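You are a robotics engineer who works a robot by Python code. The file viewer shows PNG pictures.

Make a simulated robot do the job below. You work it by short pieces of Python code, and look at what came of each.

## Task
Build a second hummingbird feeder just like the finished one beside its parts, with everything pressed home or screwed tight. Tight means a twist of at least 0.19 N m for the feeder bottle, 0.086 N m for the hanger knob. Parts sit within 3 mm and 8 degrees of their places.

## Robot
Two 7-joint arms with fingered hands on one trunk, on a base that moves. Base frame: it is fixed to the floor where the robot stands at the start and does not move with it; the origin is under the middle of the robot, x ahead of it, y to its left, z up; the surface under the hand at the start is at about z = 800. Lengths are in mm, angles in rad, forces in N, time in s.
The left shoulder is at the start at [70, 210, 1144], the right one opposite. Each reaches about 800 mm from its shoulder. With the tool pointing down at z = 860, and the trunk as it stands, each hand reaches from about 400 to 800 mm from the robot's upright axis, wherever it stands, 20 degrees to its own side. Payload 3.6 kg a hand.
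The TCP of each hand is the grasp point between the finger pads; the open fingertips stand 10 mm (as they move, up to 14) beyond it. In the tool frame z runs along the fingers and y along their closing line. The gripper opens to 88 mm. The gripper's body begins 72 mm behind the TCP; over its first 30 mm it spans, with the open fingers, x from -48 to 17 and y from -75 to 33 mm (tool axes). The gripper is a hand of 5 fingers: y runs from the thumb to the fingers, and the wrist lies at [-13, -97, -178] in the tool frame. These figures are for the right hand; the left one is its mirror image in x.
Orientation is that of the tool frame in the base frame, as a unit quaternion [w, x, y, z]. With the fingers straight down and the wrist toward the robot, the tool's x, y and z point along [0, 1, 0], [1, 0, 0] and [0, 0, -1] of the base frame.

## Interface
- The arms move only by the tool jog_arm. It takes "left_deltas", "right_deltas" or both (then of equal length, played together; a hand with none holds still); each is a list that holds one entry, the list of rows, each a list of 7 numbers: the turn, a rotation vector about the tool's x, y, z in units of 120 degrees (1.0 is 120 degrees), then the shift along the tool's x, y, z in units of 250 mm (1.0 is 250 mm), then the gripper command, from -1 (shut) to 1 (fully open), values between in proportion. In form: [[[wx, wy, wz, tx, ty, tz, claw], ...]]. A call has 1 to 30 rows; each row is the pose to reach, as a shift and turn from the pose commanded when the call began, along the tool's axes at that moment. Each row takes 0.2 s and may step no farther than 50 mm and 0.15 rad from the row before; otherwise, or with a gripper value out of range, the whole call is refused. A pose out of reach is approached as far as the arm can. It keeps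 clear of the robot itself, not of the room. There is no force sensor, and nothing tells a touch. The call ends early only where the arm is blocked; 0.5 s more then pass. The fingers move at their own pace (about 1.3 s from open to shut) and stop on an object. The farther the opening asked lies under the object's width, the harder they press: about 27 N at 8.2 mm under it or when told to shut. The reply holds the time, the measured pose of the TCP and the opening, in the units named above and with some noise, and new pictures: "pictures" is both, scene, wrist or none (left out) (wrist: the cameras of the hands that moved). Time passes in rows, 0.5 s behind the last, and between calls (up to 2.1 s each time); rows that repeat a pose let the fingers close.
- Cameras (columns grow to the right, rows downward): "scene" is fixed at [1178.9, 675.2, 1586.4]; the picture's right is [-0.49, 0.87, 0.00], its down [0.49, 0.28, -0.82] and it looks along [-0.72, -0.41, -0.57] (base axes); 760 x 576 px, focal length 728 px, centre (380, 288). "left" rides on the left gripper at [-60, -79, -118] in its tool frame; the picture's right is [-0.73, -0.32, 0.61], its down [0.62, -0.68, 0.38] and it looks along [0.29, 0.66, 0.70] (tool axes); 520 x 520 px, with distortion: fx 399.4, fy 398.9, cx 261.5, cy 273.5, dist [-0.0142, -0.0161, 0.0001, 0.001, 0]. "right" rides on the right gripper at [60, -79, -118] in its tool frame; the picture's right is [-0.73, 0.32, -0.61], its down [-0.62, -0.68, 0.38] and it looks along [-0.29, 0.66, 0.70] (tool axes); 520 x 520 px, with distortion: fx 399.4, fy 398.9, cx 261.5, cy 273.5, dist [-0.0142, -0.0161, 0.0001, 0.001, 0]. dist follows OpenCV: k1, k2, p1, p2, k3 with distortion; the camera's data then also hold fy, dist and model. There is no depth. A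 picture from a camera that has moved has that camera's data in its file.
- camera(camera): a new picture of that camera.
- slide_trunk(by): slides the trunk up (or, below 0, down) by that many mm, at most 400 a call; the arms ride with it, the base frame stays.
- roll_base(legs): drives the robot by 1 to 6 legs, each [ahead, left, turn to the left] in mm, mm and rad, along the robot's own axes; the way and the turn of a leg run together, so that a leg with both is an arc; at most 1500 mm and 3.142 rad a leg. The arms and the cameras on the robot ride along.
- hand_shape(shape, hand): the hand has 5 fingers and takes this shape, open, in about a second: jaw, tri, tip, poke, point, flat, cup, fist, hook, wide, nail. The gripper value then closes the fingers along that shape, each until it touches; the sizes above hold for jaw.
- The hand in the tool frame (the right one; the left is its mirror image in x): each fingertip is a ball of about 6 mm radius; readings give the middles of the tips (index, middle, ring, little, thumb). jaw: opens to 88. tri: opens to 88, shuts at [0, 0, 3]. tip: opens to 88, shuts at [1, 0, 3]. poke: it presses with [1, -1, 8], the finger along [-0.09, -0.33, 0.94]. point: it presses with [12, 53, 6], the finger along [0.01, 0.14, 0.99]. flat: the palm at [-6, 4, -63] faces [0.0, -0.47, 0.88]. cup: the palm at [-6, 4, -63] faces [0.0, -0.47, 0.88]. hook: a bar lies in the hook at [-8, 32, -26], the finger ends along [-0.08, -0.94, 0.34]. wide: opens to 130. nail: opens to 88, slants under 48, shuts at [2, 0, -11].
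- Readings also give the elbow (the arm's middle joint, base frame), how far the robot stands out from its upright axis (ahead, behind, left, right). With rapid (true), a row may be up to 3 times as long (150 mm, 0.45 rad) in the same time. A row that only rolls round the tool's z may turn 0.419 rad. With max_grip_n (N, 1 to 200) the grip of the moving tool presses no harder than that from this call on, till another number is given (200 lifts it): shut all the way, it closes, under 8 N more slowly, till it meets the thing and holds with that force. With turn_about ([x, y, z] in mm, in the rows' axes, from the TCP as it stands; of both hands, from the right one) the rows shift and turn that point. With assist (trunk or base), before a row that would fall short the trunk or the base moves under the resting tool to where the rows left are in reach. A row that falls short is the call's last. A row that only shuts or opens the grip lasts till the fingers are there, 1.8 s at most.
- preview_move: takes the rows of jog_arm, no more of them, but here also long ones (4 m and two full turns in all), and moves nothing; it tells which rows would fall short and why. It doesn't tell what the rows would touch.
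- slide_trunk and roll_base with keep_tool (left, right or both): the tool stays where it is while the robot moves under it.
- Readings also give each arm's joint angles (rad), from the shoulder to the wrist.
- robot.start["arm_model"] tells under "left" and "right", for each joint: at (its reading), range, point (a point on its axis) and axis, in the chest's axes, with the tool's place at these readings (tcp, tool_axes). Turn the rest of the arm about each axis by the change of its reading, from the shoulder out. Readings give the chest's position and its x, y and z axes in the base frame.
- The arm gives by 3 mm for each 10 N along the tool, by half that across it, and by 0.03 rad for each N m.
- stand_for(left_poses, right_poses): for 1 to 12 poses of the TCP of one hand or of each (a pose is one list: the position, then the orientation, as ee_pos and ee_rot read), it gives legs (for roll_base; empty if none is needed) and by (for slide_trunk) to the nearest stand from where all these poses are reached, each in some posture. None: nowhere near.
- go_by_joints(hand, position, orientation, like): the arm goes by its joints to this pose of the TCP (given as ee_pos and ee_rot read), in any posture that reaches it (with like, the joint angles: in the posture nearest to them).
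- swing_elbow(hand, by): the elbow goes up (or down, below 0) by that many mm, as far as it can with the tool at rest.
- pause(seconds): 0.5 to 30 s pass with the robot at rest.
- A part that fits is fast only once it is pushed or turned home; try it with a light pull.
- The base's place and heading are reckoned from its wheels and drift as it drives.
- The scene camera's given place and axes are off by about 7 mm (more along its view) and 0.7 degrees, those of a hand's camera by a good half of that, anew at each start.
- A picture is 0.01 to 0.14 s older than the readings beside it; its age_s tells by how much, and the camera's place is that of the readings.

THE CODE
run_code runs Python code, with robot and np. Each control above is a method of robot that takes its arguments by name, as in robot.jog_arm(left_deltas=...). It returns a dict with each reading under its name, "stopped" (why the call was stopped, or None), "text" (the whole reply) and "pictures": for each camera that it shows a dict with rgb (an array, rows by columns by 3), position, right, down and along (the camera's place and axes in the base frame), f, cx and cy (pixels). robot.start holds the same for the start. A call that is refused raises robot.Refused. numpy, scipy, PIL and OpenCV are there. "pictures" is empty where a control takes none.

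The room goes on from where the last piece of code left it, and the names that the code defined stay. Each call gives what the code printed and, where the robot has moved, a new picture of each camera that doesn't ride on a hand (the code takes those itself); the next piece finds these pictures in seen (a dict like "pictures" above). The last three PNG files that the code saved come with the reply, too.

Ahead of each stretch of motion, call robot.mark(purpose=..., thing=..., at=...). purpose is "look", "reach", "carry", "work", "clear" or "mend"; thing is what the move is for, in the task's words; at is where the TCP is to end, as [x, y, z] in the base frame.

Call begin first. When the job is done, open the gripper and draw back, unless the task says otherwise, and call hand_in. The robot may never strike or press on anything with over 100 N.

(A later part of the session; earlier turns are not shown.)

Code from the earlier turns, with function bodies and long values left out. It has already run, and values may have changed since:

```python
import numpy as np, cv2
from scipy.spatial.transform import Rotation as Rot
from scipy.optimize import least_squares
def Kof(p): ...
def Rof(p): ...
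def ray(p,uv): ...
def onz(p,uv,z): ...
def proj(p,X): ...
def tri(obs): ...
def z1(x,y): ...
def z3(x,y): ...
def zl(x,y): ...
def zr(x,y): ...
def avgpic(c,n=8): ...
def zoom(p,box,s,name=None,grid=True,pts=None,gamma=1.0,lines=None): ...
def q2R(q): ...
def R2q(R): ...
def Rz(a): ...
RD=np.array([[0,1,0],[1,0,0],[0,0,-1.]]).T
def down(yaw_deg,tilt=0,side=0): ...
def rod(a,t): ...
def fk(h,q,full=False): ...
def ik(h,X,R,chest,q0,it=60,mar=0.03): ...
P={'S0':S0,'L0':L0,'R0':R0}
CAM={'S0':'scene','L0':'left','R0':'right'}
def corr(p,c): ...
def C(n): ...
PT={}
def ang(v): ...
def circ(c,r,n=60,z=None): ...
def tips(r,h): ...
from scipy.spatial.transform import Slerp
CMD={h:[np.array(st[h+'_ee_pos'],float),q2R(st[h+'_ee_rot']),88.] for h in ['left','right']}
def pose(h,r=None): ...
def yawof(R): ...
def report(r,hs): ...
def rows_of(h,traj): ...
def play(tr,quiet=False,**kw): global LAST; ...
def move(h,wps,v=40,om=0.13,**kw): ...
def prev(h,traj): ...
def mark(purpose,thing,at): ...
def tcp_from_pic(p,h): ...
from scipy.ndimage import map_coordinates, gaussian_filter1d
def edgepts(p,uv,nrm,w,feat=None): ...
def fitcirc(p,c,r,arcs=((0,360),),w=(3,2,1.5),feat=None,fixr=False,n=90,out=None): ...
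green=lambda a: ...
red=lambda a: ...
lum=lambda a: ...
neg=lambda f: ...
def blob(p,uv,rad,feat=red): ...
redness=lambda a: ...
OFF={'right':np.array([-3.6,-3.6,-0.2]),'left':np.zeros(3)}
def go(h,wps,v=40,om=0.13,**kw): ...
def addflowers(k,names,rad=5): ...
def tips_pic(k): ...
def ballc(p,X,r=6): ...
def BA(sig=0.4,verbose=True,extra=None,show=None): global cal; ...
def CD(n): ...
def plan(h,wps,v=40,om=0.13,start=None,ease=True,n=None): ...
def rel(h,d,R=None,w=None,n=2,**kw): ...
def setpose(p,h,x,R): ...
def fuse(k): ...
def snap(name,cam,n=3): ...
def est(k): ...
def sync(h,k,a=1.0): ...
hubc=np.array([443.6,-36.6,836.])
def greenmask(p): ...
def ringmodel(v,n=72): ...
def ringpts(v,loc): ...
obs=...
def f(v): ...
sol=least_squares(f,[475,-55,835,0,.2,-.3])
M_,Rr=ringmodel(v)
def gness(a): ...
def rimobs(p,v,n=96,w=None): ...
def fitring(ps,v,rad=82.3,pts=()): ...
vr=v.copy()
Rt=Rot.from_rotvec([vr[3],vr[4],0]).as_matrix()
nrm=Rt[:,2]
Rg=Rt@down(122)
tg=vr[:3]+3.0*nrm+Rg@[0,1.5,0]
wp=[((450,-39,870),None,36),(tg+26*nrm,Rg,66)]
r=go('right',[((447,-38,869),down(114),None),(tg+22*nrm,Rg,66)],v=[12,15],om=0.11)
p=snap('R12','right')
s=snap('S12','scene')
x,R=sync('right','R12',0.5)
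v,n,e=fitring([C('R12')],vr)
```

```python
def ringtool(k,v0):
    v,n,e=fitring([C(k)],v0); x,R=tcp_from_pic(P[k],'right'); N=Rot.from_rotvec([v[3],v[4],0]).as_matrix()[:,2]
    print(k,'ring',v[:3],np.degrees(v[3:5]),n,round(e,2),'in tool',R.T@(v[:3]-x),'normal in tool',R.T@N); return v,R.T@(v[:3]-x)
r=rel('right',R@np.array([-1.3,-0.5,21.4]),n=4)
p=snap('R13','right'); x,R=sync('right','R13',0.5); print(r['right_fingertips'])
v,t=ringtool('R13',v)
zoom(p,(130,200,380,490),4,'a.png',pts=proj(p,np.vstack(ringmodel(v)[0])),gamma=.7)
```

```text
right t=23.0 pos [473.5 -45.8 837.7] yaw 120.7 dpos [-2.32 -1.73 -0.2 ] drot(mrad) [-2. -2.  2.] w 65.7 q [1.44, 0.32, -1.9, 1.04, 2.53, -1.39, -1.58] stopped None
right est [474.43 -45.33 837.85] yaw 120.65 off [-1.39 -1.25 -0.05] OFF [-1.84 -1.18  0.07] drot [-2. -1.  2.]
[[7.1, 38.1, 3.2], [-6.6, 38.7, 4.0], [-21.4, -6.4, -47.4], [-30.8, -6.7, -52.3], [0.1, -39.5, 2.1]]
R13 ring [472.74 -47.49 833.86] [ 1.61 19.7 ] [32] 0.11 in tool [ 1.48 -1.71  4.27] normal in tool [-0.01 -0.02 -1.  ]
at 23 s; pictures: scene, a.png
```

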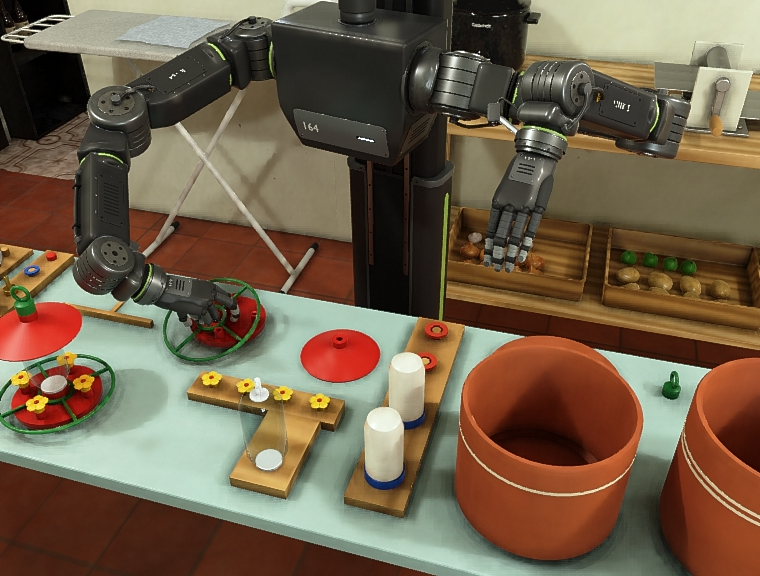

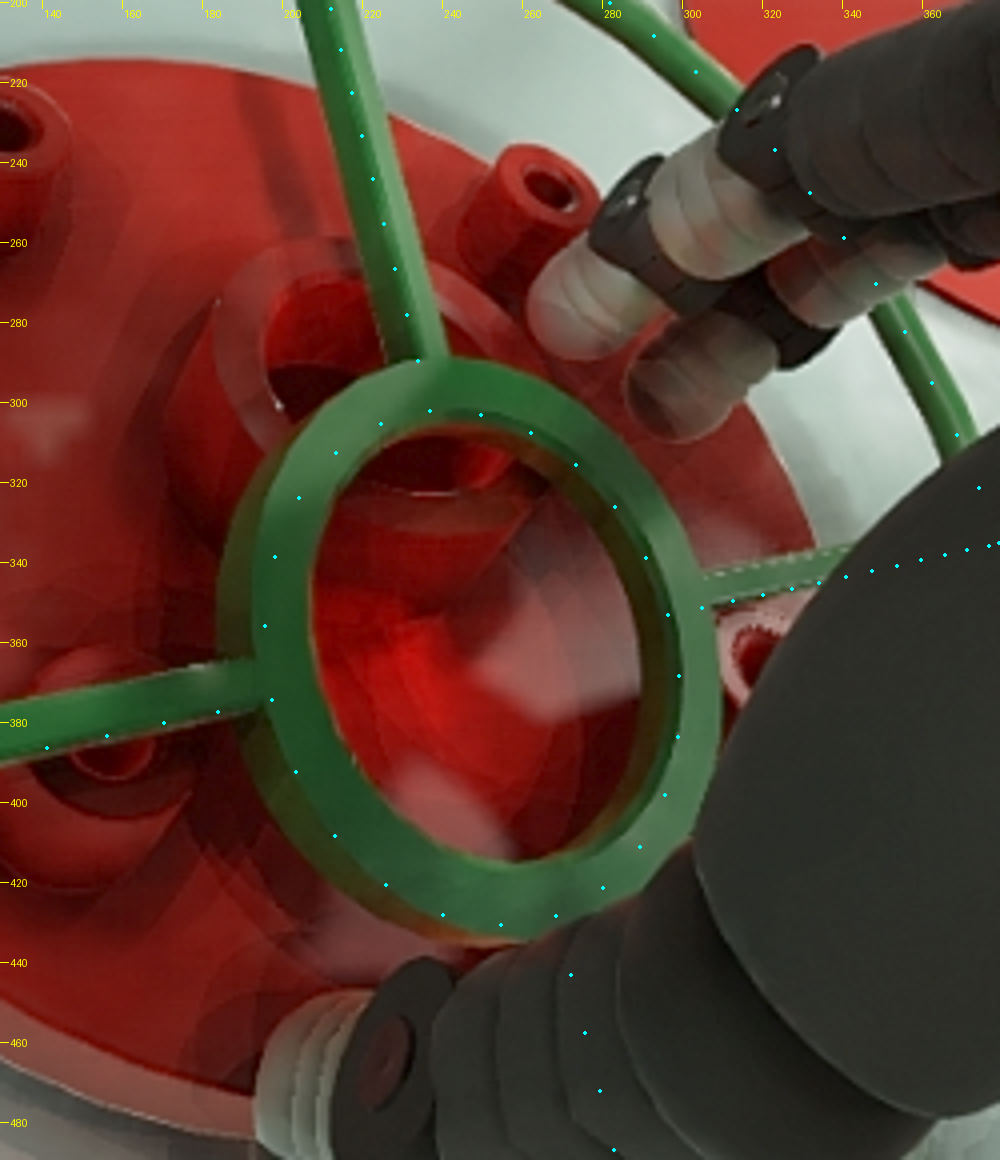

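```python
def inframe(p,x,R):
    q=dict(p); q['position']=R.T@(p['position']-x)
    for k in ['right','down','along']: q[k]=R.T@p[k]
    return q
def TV(k):
    """picture in an upright tool frame: X = tool y, Y = tool x, Z = -tool z"""
    x,R=tcp_from_pic(P[k],CAM[k]); return inframe(C(k),x,R@RD.T)
outs={}
for k,z in [('R4',-4),('R5',-3),('R8',2),('R9',2),('R10',2),('R13',-1.3)]:
    p=TV(k); c0=onz(p,{'R4':(258.4,361.6),'R5':(256.6,370.8),'R8':(265.5,357),'R9':(269,359.7),'R10':(270,360),'R13':(256.5,355.5)}[k],z); o=[]
    a=fitcirc(p,c0,26,feat=neg(gness),arcs=((-85,-55),(-35,35),(55,75)),w=(4,2,1.5),out=o,n=180); b=fitcirc(p,c0,20,feat=gness,arcs=((95,200),),w=(4,2,1.5),out=o,n=180)
    # depth from the span between the far outer edge and the near inner edge
    def f(c):
        A=onz(p,o[0],c[2]);B=onz(p,o[1],c[2]); return np.r_[np.hypot(*(A-c)[:,:2].T)-26,np.hypot(*(B-c)[:,:2].T)-19.6]
    s_=least_squares(f,a[0],loss='cauchy',f_scale=.15); print(k,'hub top in upright tool frame',s_.x,np.median(np.abs(s_.fun)).round(2)); outs[k]=np.vstack(o)
zoom(C('R13'),(170,270,330,450),6,'a.png',pts=outs['R13'],gamma=.7)
```

```text
R4 hub top in upright tool frame [-1.54  1.02 -1.28] 0.15
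R5 hub top in upright tool frame [-5.08  0.74 -0.8 ] 0.14
R8 hub top in upright tool frame [-2.97  1.91  4.24] 0.1
R9 hub top in upright tool frame [-4.04  1.14  5.83] 0.16
R10 hub top in upright tool frame [-4.2   1.04  6.44] 0.09
R13 hub top in upright tool frame [-1.96  3.34  0.85] 0.06
at 23 s; pictures: a.png
```

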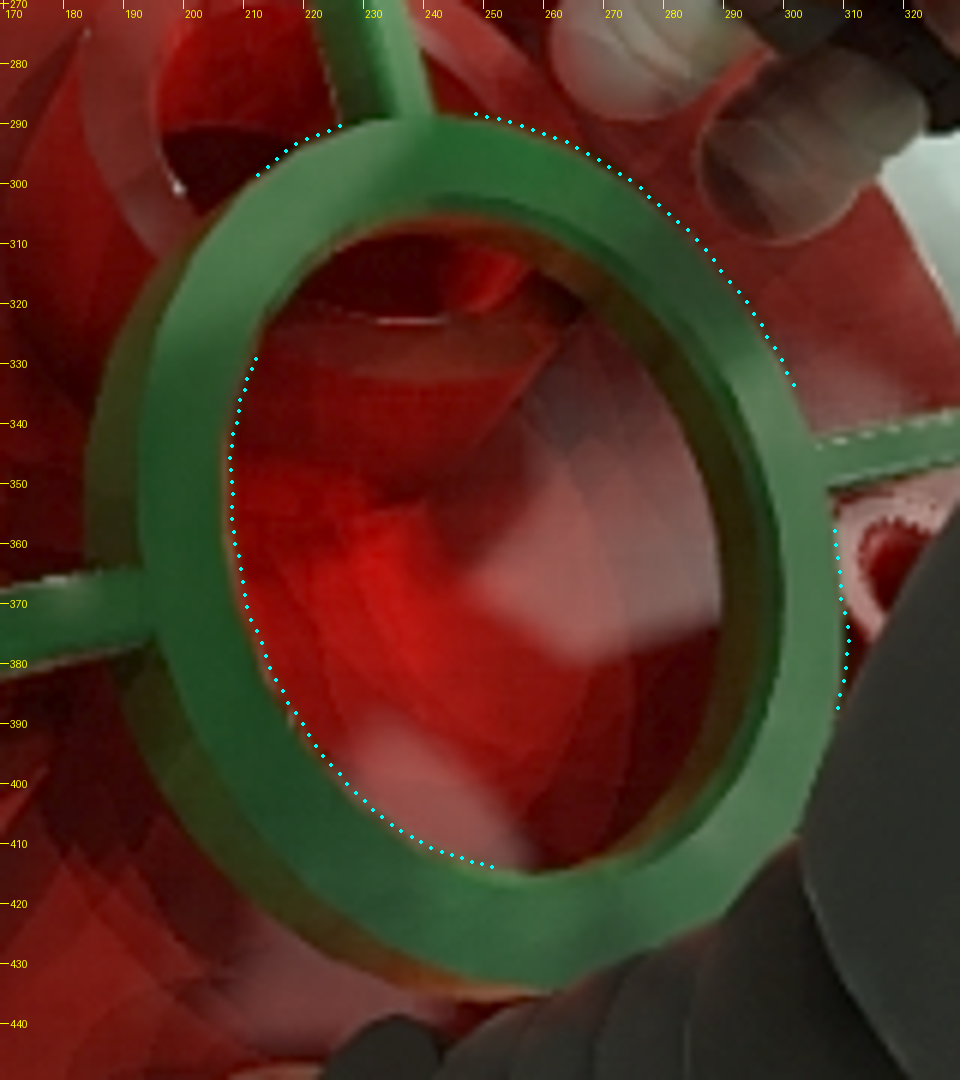

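```python
x0,R0_,_=CMD['right']; x1=x0+R0_@np.array([1.7,0.3,0.9])
r=play({'right':[(x1,R0_,66),(x1,R0_,36),(x1,R0_,36),(x1,R0_,36)]},max_grip_n=4)
p=snap('R14','right'); x,R=sync('right','R14',0.3); print(r['right_fingertips'])
v,t=ringtool('R14',v)
zoom(p,(130,200,380,490),4,'a.png',gamma=.7)
```

```text
right t=24.4 pos [473.1 -44.5 836.5] yaw 120.7 dpos [-0.91  0.21 -1.04] drot(mrad) [-2. -2.  2.] w 46.2 q [1.44, 0.33, -1.9, 1.06, 2.53, -1.38, -1.58] stopped None
right est [473.08 -44.63 836.57] yaw 120.65 off [-0.94  0.08 -0.98] OFF [-1.57 -0.8  -0.24] drot [-1. -2.  2.]
[[6.9, 30.4, 3.8], [-6.9, 27.6, 3.1], [-20.6, -5.8, -50.8], [-30.1, -7.8, -56.7], [0.6, -29.2, 2.4]]
R14 ring [470.01 -46.   833.34] [ 4.11 17.43] [33] 0.12 in tool [ 2.36 -0.21  4.01] normal in tool [ 0.04 -0.03 -1.  ]
at 24 s; pictures: scene, a.png
```

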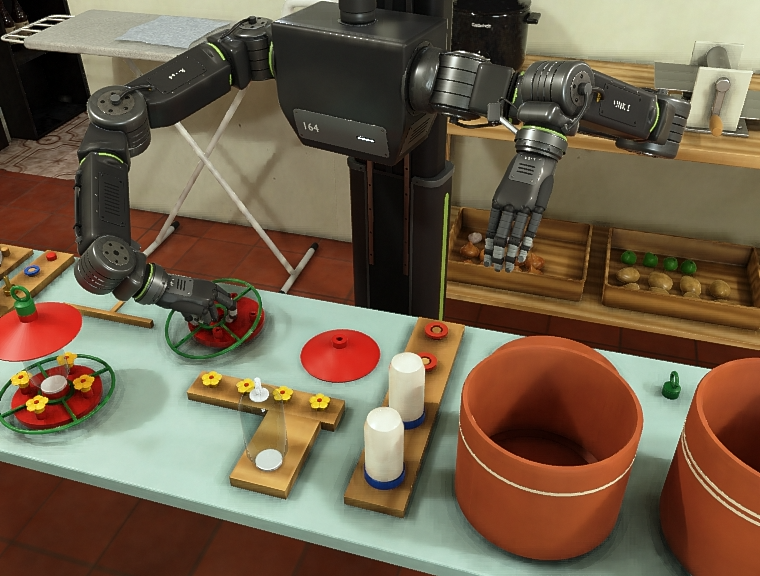

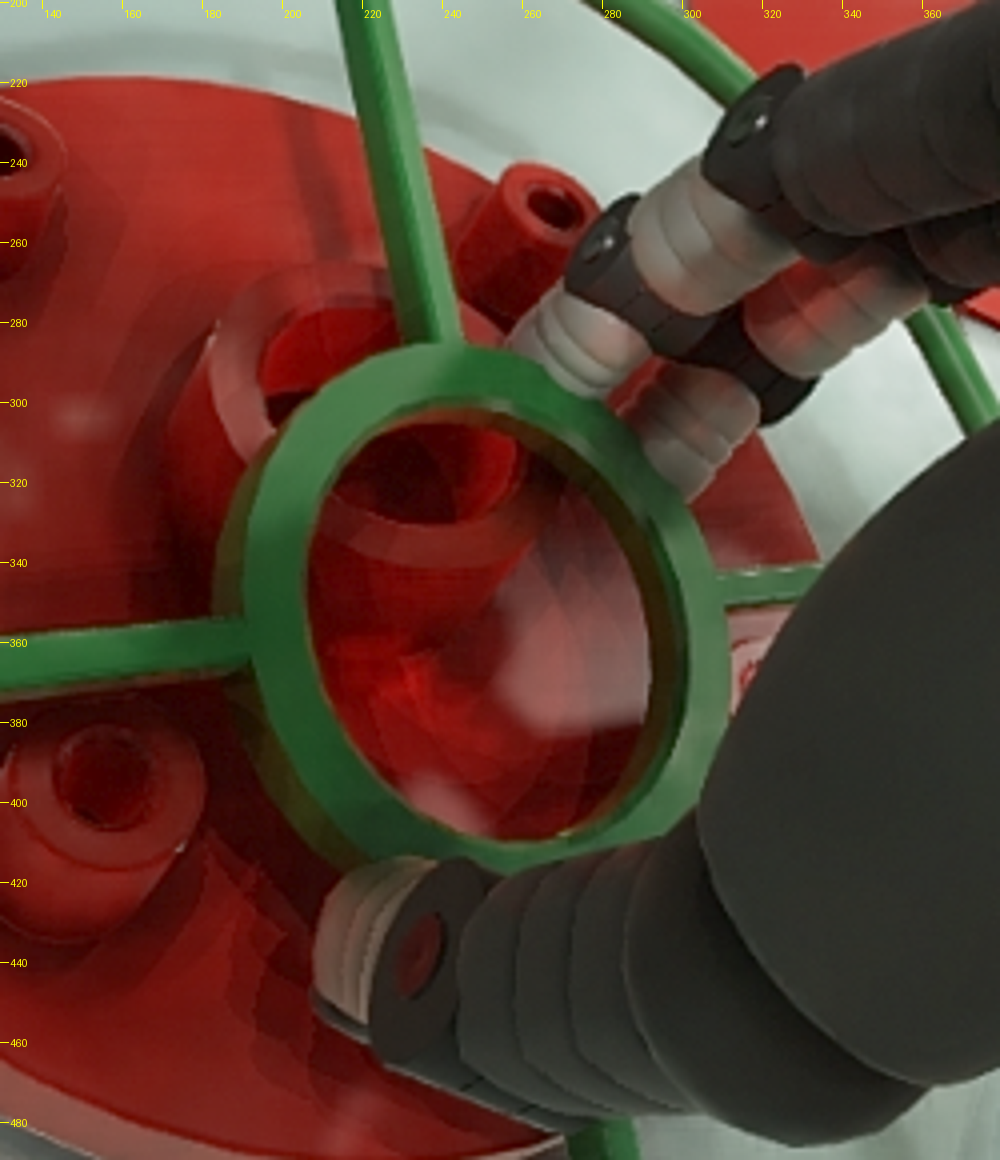

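```python
for k,guess in [('R12',{'p0':(291,381),'p1':(246,267),'p2':(115.5,256.5)}),('R14',{'p1':(267,251),'p3':(156,392)})]:
    p=C(k)
    for n,uv in guess.items():
        a=fitcirc(p,onz(p,uv,833.2),3.6,feat=lum,w=(4,3,2)); b=fitcirc(p,a[0],7,w=(2,1.5)); print(k,n,a[0],round(a[1],2),b[0],round(b[1],2),a[0]-PT[n])
p=C('R14')
def spokeyaw(p,v,uvs):
    R=Rot.from_rotvec([v[3],v[4],0]).as_matrix(); d=ray(p,uvs); c=v[:3]+2.5*R[:,2]; t=((c-p['position'])@R[:,2])/(d@R[:,2]); X=(p['position']+d*t[:,None]-c)@R
    return [(round(ang(a),1),round(np.linalg.norm(a),1)) for a in X]
print(spokeyaw(p,v,[(219.5,200),(241,285),(130,361),(192,358),(334,343.5)]))
zoom(p,(0,120,400,520),3,'a.png',gamma=.7)
```

```text
R12 p0 [488.51 -18.26 833.2 ] 4.71 [488.64 -18.26 833.2 ] 6.74 [0.37 0.32 0.03]
R12 p1 [426.72   6.46 833.2 ] 3.48 [426.18   7.11 833.2 ] 7.24 [ 1.57 -1.22  0.01]
R12 p2 [400.54 -55.06 833.2 ] 4.14 [400.14 -54.91 833.2 ] 7.26 [ 1.48 -0.34 -0.04]
R14 p1 [428.89   2.47 833.2 ] 3.24 [428.36   3.46 833.2 ] 7.04 [ 3.74 -5.21  0.01]
R14 p3 [465.16 -84.44 833.2 ] 3.87 [464.95 -84.05 833.2 ] 7.34 [ 3.5  -3.33 -0.04]
[(np.float64(162.7), np.float64(64.6)), (np.float64(161.1), np.float64(27.4)), (np.float64(-112.8), np.float64(45.1)), (np.float64(-113.3), np.float64(25.1)), (np.float64(73.0), np.float64(41.0))]
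at 24 s; pictures: a.png
```

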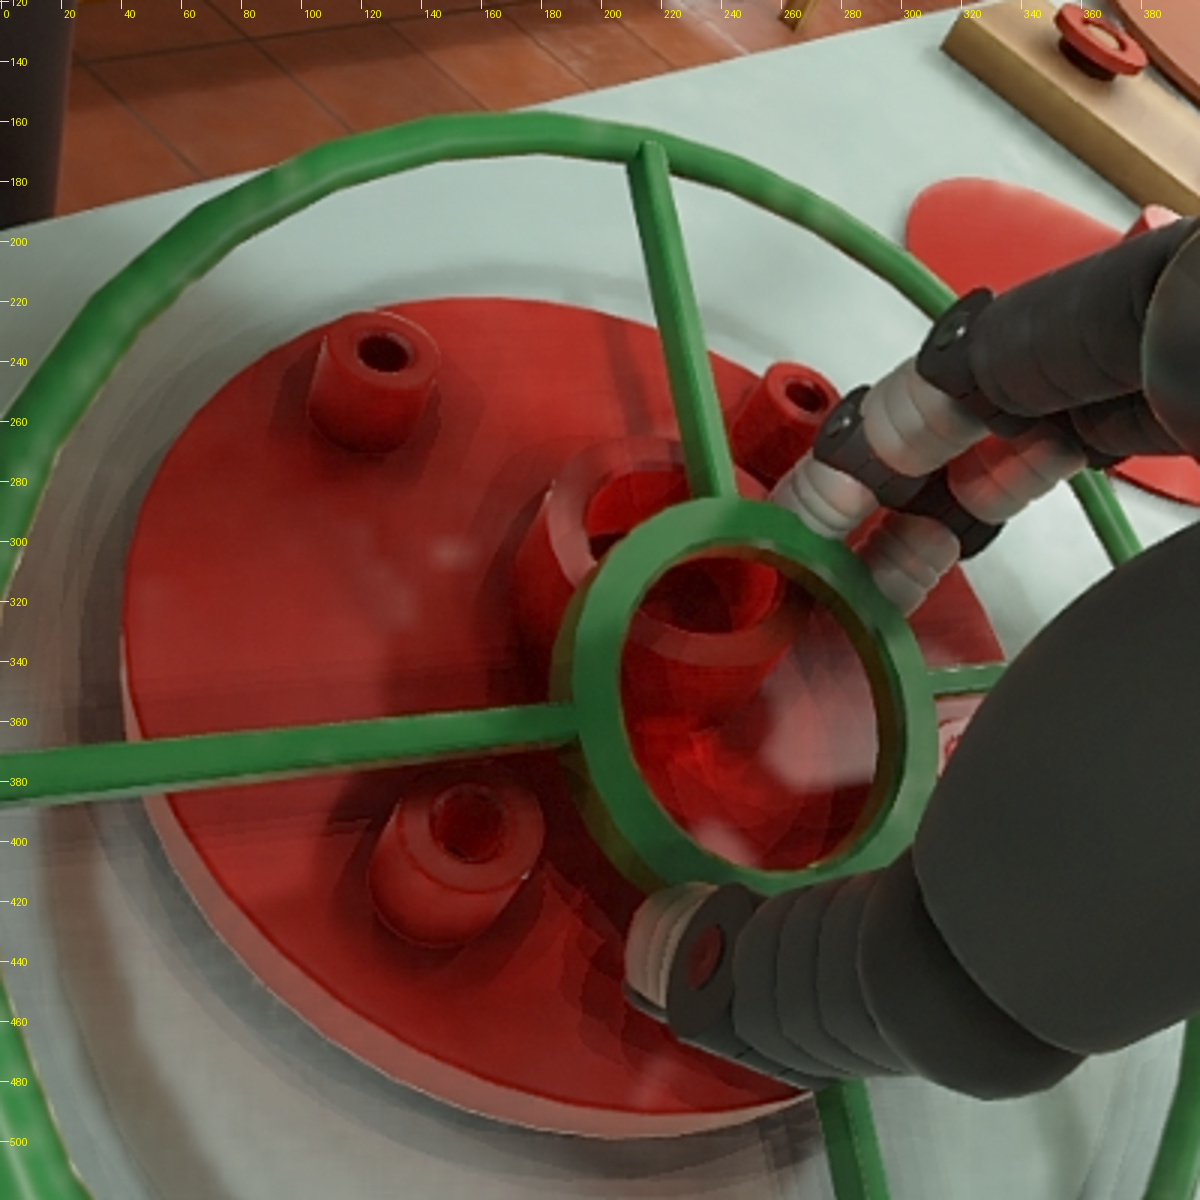

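```python
def fitbase(ps,c,yaw,which,z=833.2,rp=48.0):
    """ps: list of (picture,{port index: uv})"""
    def f(x):
        return np.concatenate([(proj(p,[x[0]+rp*np.cos(np.radians(x[2]+90*i)),x[1]+rp*np.sin(np.radians(x[2]+90*i)),z])-uv) for p,d in ps for i,uv in d.items()])
    s=least_squares(f,[c[0],c[1],yaw]); return s.x,s.fun.round(1)
p=C('R14')
print(fitbase([(p,{1:(267.3,251.3),2:(127,236.5),3:(155.5,394)})],hubc,22.3,None))
print(fitbase([(C('R12'),{0:(291,381),1:(246,267),2:(115.5,256.5)})],hubc,22.3,None))
s=snap('S14','scene',8)
def onplane(p,uvs,c,n):
    d=ray(p,uvs); t=((c-p['position'])@n)/(d@n); return p['position']+d*t[:,None]
Rr=Rot.from_rotvec([v[3],v[4],0]).as_matrix()
X=(onplane(p,[(216.5,170),(237.5,283),(2,375.5),(190,357.5)],v[:3]+2.5*Rr[:,2],Rr[:,2])-v[:3])@Rr; print(X,ang(X[0]-X[1]),ang(X[2]-X[3]))
q=inframe(p,v[:3],Rr); a=fitcirc(q,[0,0,3],26,feat=neg(gness),arcs=((85,100),(140,152),(172,215),(40,62)),w=(6,3,1.5),n=180,fixr=True); b=fitcirc(q,[0,0,3],19.8,feat=gness,arcs=((215,330),),w=(6,3,1.5),n=180,fixr=True); print(a,b)
v2,n,e=fitring([p,s],v); print(v2[:3],np.degrees(v2[3:5]),n,e)
zoom(s,(150,265,280,375),9,'a.png',pts=np.vstack([proj(s,ringmodel(v)[0][0]),proj(s,circ(hubc,65,z=821))]),gamma=.8)
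```

```text
(array([446.65, -40.19,  22.5 ]), array([ 1.5, -1.1, -0.5, -1.6, -0.1,  1.2]))
(array([444.29, -37.69,  22.5 ]), array([ 0.8,  0.8,  0. , -0.7, -0.5, -0.8]))
[[-75.3   25.62   2.5 ]
 [-27.13   7.83   2.5 ]
 [-27.49 -72.01   2.5 ]
 [-10.37 -23.61   2.5 ]] 159.72793094132737 -109.47698130586714
(array([-1.42,  0.8 ,  3.  ]), 26, array([256.49, 351.49]), np.float64(0.11886901785129567)) (array([-1.22,  0.52,  3.  ]), 19.8, array([256.21, 352.32]), np.float64(0.057652047366371306))
[467.57 -45.45 833.49] [ 4.47 15.58] [33, 51] 0.30343709460477153
at 24 s; pictures: a.png
```

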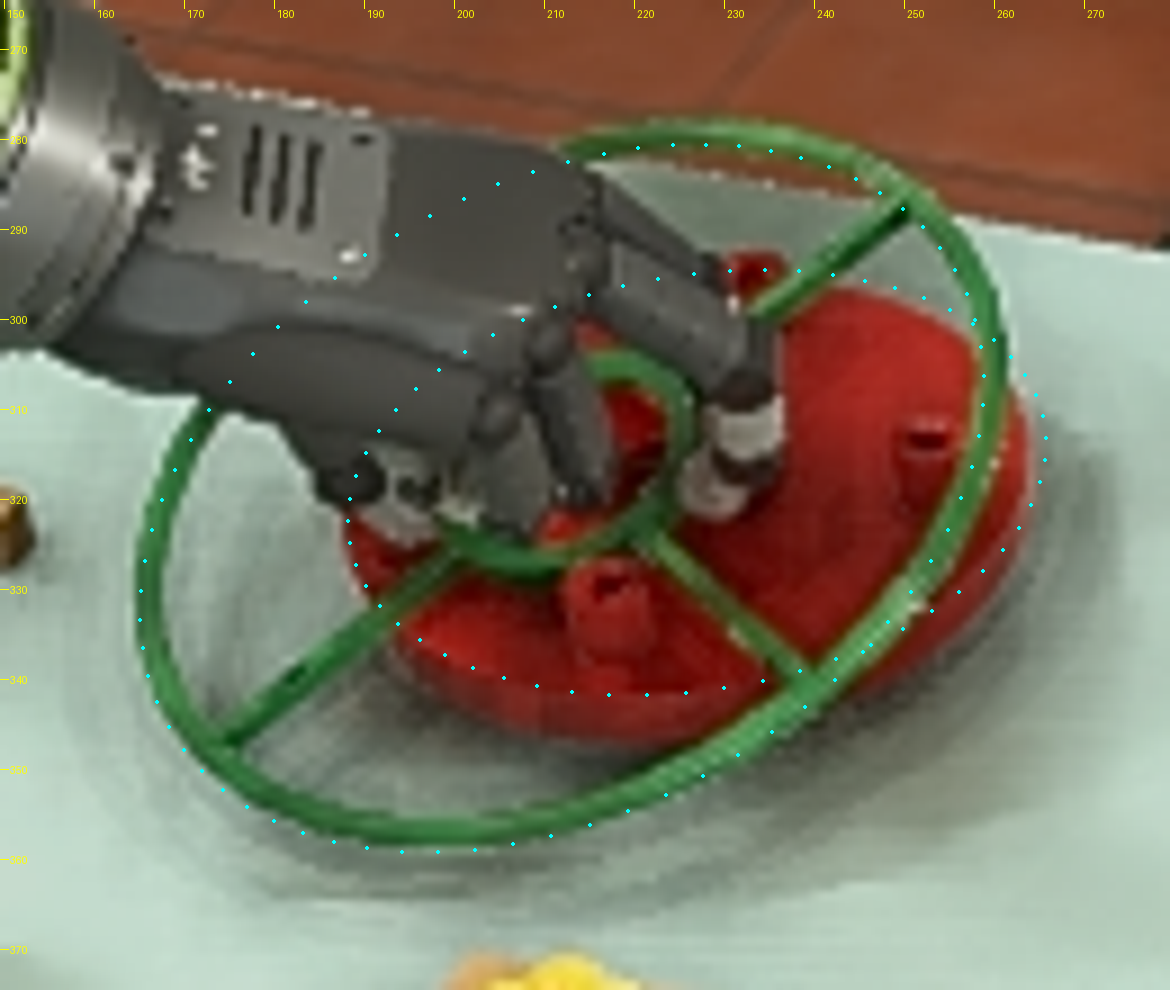

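```python
hubc=np.array([446.4,-39.9,836.])
x,R=tcp_from_pic(P['R14'],'right')
cr=np.array([468.4,-45.3,833.7]); Rring=Rot.from_rotvec(np.radians([4.3,16.5,0])).as_matrix()@Rz(np.radians(-19.8))
ringT=R.T@(cr-x); Rrel=Rring.T@CMD['right'][1]; print(ringT)
Rp=Rz(np.radians(-22.5))@Rrel; print(yawof(Rp),Rp[:,2])
sl=Slerp([0,1],Rot.from_matrix([CMD['right'][1],Rp]))
def at(c,f):
    R=sl(f).as_matrix(); return (np.array(c)-R@ringT,R,None)
OFF['right']=np.array([-1.6,-0.5,-0.2])
mark('mend','perch ring',at((hubc[0],hubc[1],830),1)[0])
r=go('right',[at((468.5,-45.3,842),.3),at((460,-43,847),.9),at((hubc[0],hubc[1],844.5),1)],v=[10,12,12],om=.1)
p=snap('R15','right',2); x,R=sync('right','R15',0.5); print(r['right_fingertips'])
v,t=ringtool('R15',np.r_[x+R@ringT,0,0,0])
zoom(p,(0,120,400,520),3,'a.png',gamma=.7,pts=proj(p,circ(hubc,18.5)))
```

```text
[3.38 1.25 4.19]
118.81806050941618 [-0.04 -0.05 -1.  ]
right t=26.1 pos [449.1 -38.2 847.7] yaw 118.5 dpos [-2.62  0.45 -1.01] drot(mrad) [ 4.  4. -5.] w 45.6 q [1.64, 0.47, -2.04, 1.56, 2.35, -0.95, -1.36] stopped None
right est [449.22 -38.03 847.89] yaw 118.54 off [-2.51  0.63 -0.82] OFF [-2.05  0.06 -0.51] drot [ 4.  4. -5.]
[[6.9, 30.4, 3.8], [-6.9, 27.6, 3.1], [-21.1, -5.2, -51.8], [-30.7, -4.5, -56.9], [0.1, -28.6, 2.7]]
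R15 ring [447.9  -40.25 844.75] [ 1.04 -0.51] [33] 0.17 in tool [ 2.02 -1.26  3.3 ] normal in tool [ 0.08 -0.03 -1.  ]
at 26 s; pictures: scene, a.png
```

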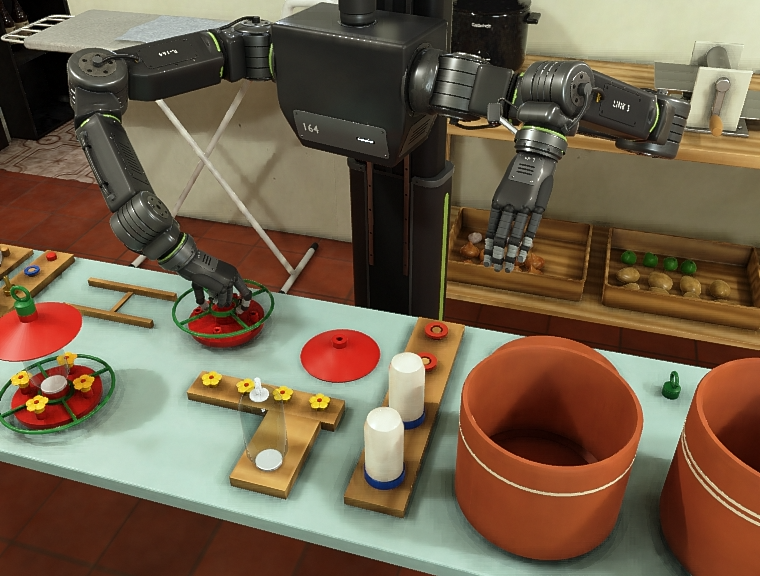

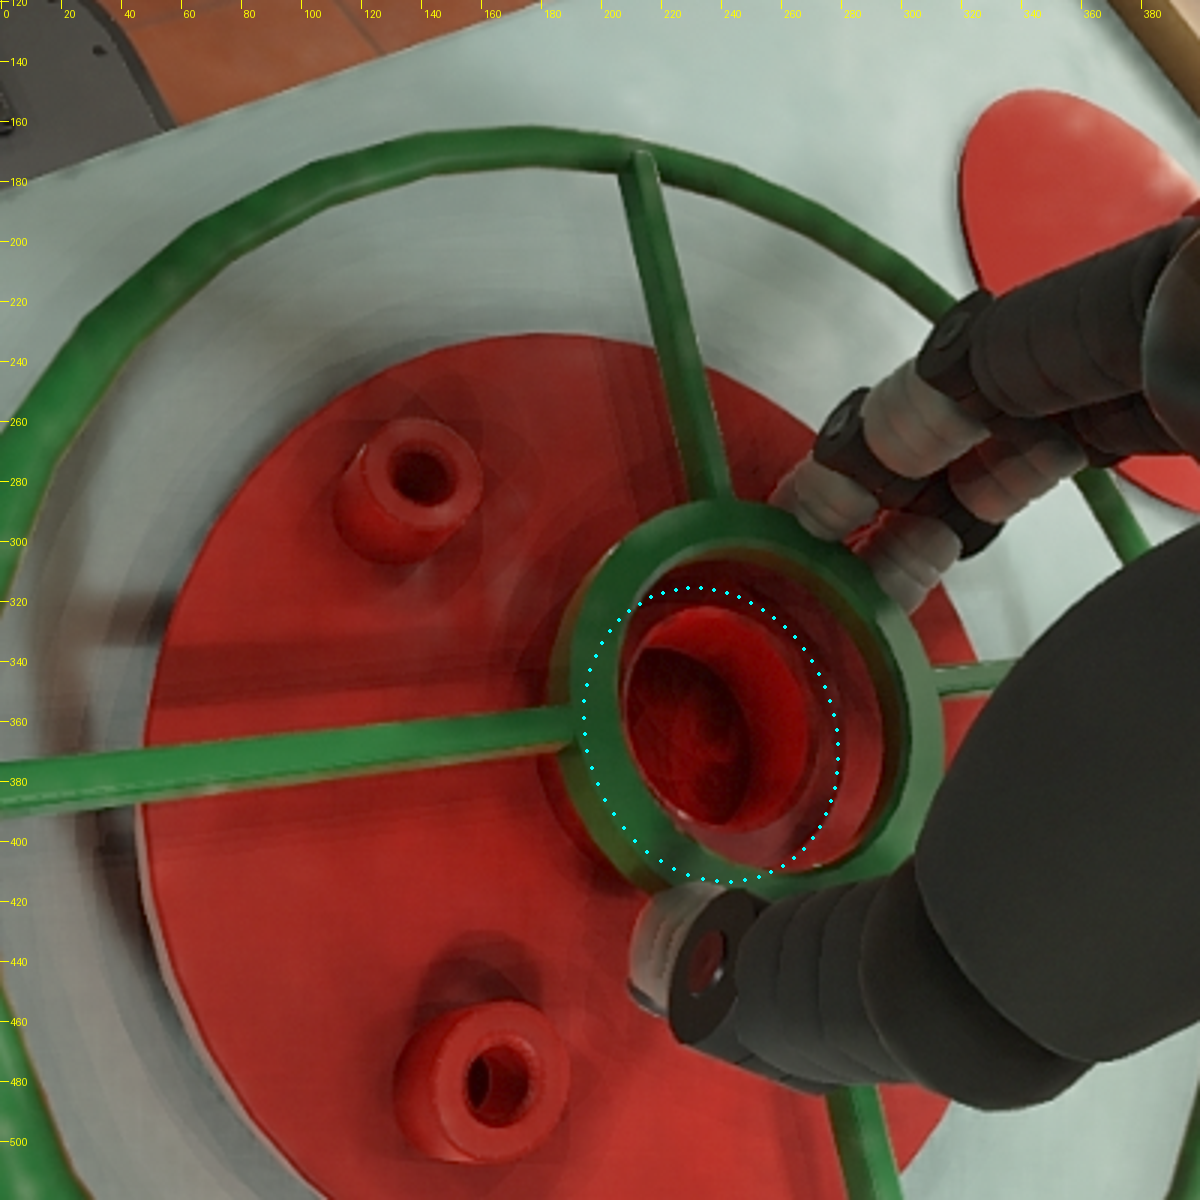

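```python
p=C('R15'); o=[]
pp=[fitcirc(p,onz(p,uv,833.2),7.1,w=(3,2,1.5),out=o) for uv in [(139,278.3),(165,481)]]
print(pp)
b,e=fitbase([(p,{2:pp[0][2],3:pp[1][2]})],hubc,22.5,None); print(b,e, np.linalg.norm(pp[0][0]-pp[1][0]))
h=fitcirc(p,onz(p,(237.5,358.5),836),14,feat=neg(redness),w=(4,2,1.5),out=o,arcs=((-60,200),)); print('hub inner',h)
zt=v[2]+3
a=fitcirc(p,np.r_[v[:2],zt],26,feat=neg(gness),arcs=((80,100),(140,150),(165,200),(35,58)),w=(6,3,1.5),n=180,fixr=False,out=o); bb=fitcirc(p,np.r_[v[:2],zt],19.8,feat=gness,arcs=((200,330),),w=(6,3,1.5),n=180,out=o); print(a,bb)
X=onz(p,[(213.5,171),(236.5,283),(2,377.5),(190,358.5)],zt-.5); print(ang(X[0]-X[1]),ang(X[2]-X[3]))
def xline(a,b,c,d):
    t=np.linalg.solve(np.c_[(b-a)[:2],(c-d)[:2]],(c-a)[:2]); return a+t[0]*(b-a)
print('spoke crossing',xline(*X))
zoom(p,(110,240,330,520),5,'a.png',gamma=.6,pts=np.vstack(o))
```

```text
[(array([401.24, -56.37, 833.2 ]), np.float64(7.208742832827626), array([141.24, 276.64]), np.float64(0.09268750891412791)), (array([464.07, -82.25, 833.2 ]), np.float64(7.280789573396862), array([167.56, 479.12]), np.float64(0.09718276848015606))]
[445.59 -37.94  22.62] [-0.   0.1 -0.  -0.1] 67.94949084421275
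hub inner (array([445.31, -39.6 , 836.  ]), np.float64(14.573253022984245), array([238.24, 359.22]), np.float64(0.21914271339863767))
(array([446.8 , -39.68, 847.75]), np.float64(26.786083897894997), array([257.12, 354.84]), np.float64(0.06461394743469384)) (array([445.85, -40.03, 847.75]), np.float64(19.25522339435714), array([255.09, 352.96]), np.float64(0.08359015534824366))
157.0695645284392 -112.45506917300807
spoke crossing [444.81 -41.12 847.25]
at 26 s; pictures: a.png
```

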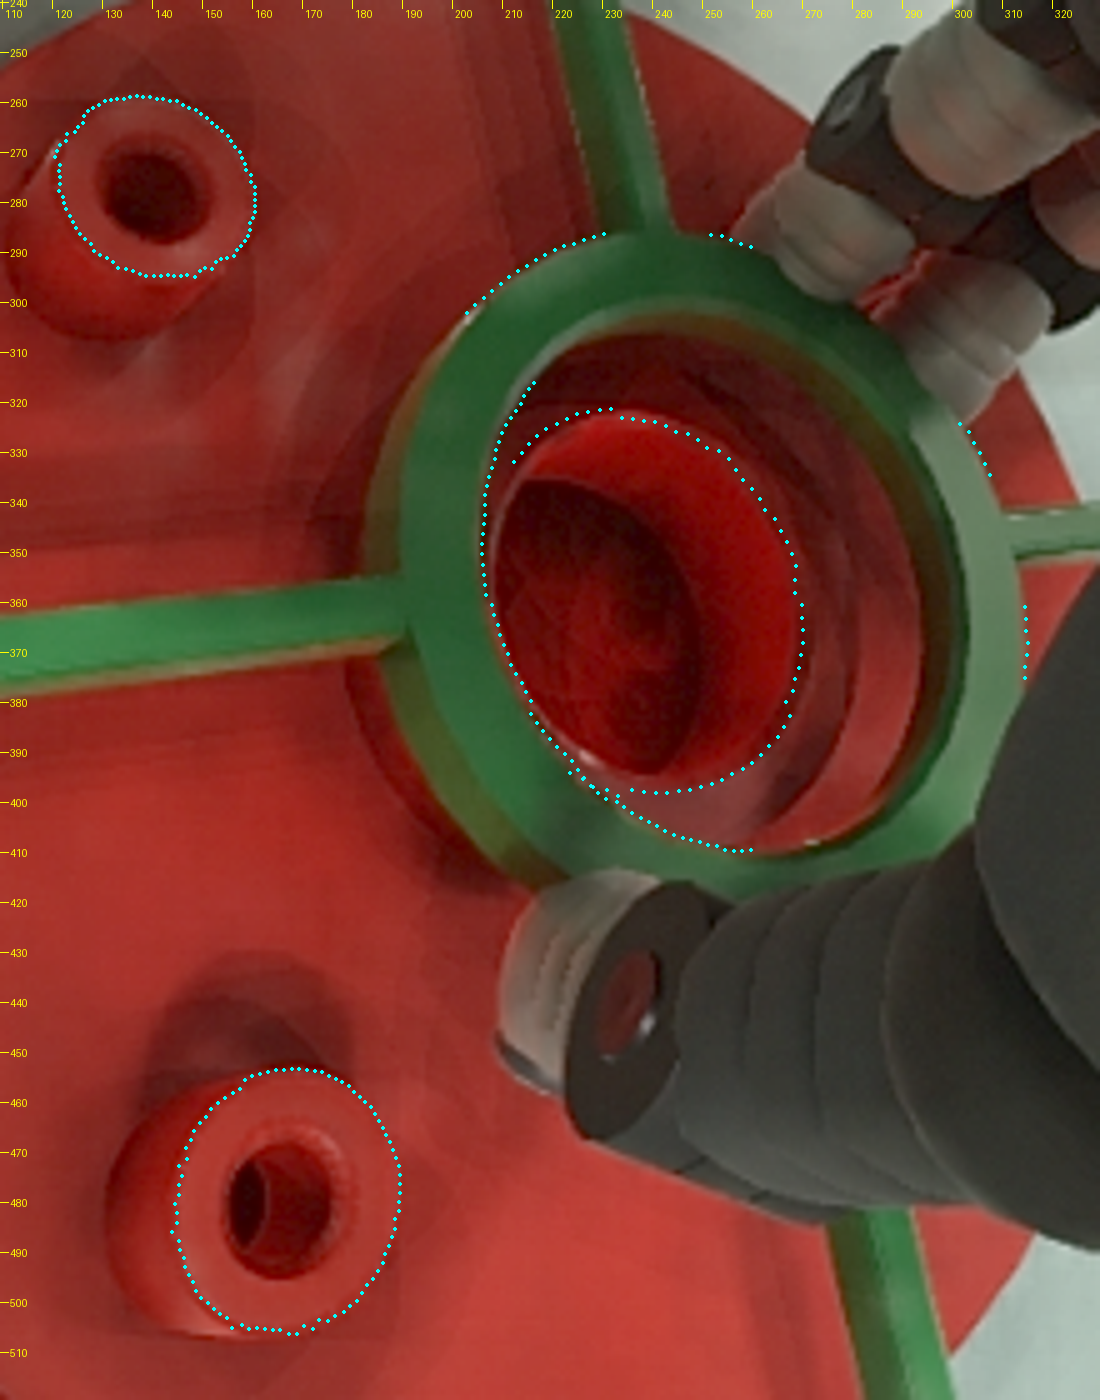

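```python
x0,R0_,w=CMD['right']
r=play({'right':[(x0+d,R0_,w) for d in np.array([[-.5,2,-2],[-.5,2,-5.5],[-.5,2,-9],[-.5,2,-12]])]})
p=snap('R16','right',2); x,R=sync('right','R16',0.5); print(r['right_fingertips'])
v,t=ringtool('R16',np.r_[x+R@ringT,0,0,0])
zoom(p,(0,120,400,520),3,'a.png',gamma=.7)
```

```text
right t=27.3 pos [449.3 -36.3 835.5] yaw 118.7 dpos [-1.92  0.35 -1.21] drot(mrad) [-4.  0. -2.] w 45.6 q [1.62, 0.45, -2.05, 1.54, 2.33, -0.93, -1.36] stopped None
right est [448.97 -36.31 835.43] yaw 118.68 off [-2.26  0.34 -1.28] OFF [-2.16  0.2  -0.9 ] drot [-4.  1. -2.]
[[6.9, 30.4, 3.8], [-6.9, 27.6, 3.1], [-21.1, -5.2, -51.8], [-30.7, -4.5, -56.9], [0.1, -28.6, 2.7]]
R16 ring [447.55 -38.51 832.34] [ 0.49 -0.86] [32] 0.18 in tool [ 2.1  -1.15  3.26] normal in tool [ 0.08 -0.03 -1.  ]
at 27 s; pictures: scene, a.png
```

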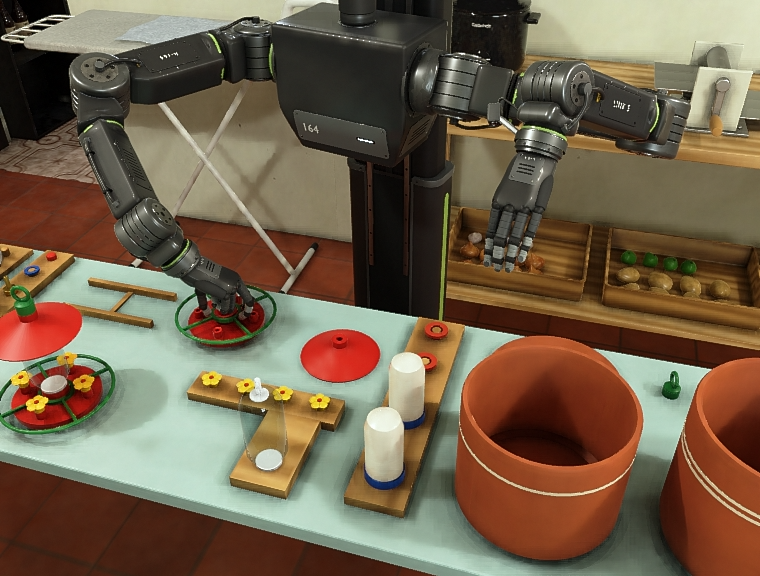

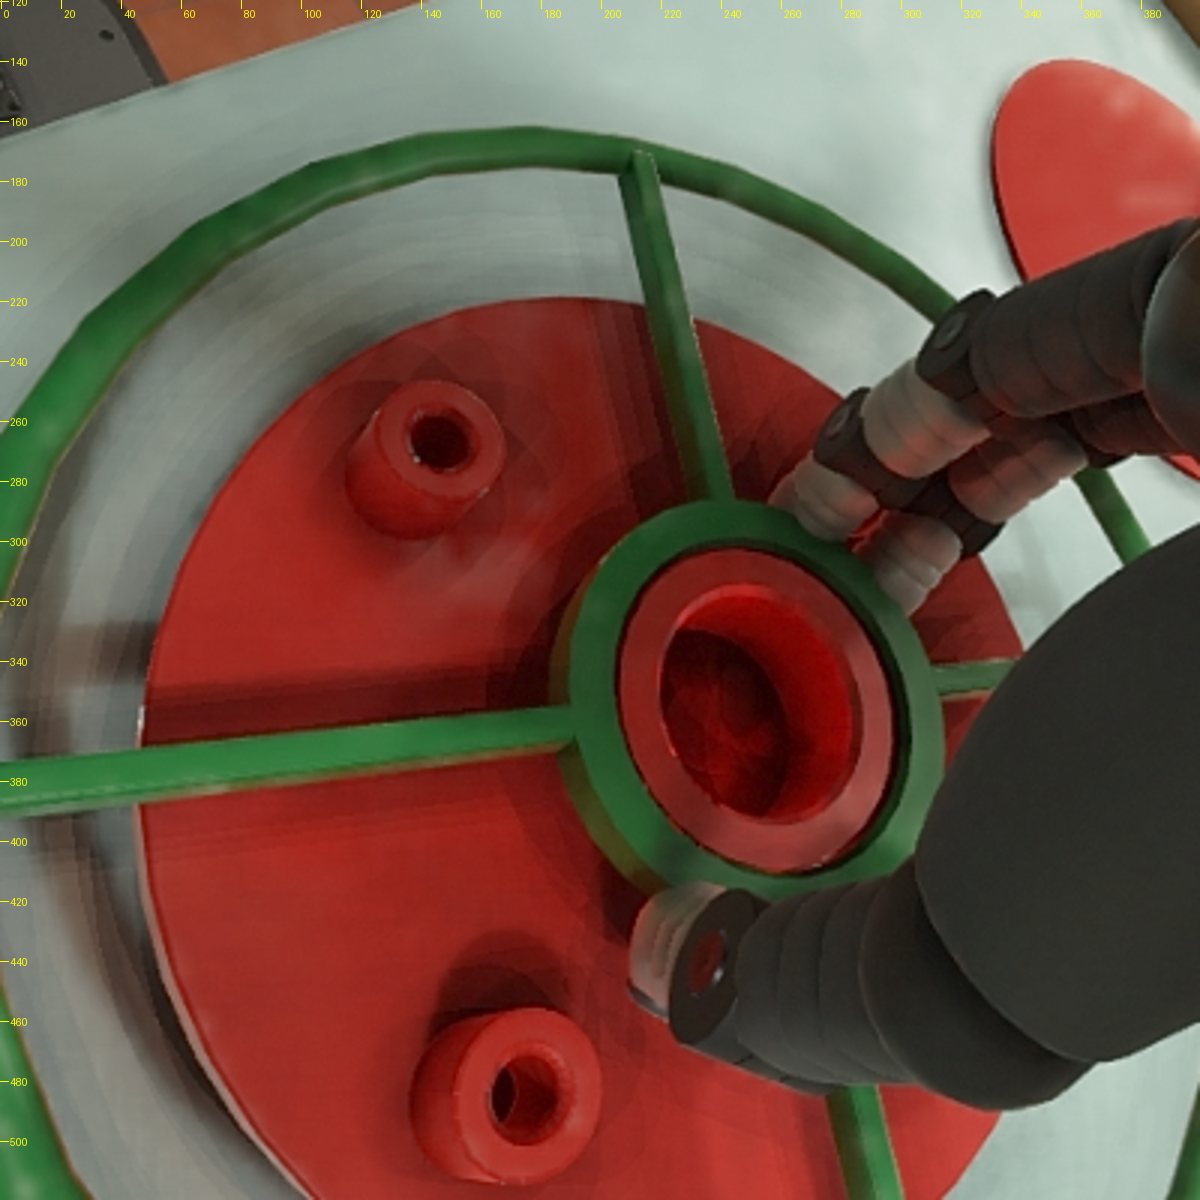

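```python
x0,R0_,w=CMD['right']
mark('work','perch ring',(446,-38,833))
r=play({'right':[(x0+[0,0,-1.5],R0_,w),(x0+[0,0,-1.5],R0_,55),(x0+[0,0,0.5],R0_,55),(x0+[0,0,4],R0_,55),(x0+[0,0,6],R0_,55)]})
p=snap('R17','right',2); x,R=sync('right','R17',0.5); print(r['right_fingertips'])
v,t=ringtool('R17',np.r_[446.5,-38.5,825,0,0,0])
zoom(p,(0,120,400,520),3,'a.png',gamma=.7)
s=snap('S17','scene',6); zoom(s,(160,265,290,365),8,'b.png',gamma=.8)
```

```text
right t=29.2 pos [448.9 -37.4 841.1] yaw 118.7 dpos [-2.32 -0.75 -1.61] drot(mrad) [-4.  0. -2.] w 55.3 q [1.63, 0.46, -2.04, 1.54, 2.33, -0.94, -1.36] stopped None
right est [449.54 -37.16 841.4 ] yaw 118.63 off [-1.68 -0.51 -1.31] OFF [-1.92 -0.15 -1.1 ] drot [-4.  1. -3.]
[[6.5, 33.3, 4.1], [-7.3, 33.1, 3.3], [-20.4, -5.8, -46.7], [-31.2, -5.8, -51.8], [-0.5, -34.3, 1.8]]
R17 ring [447.27 -37.68 822.51] [0.65 0.95] [32] 0.15 in tool [ 1.07  1.2  18.97] normal in tool [ 0.05 -0.05 -1.  ]
at 29 s; pictures: scene, a.png, b.png
```

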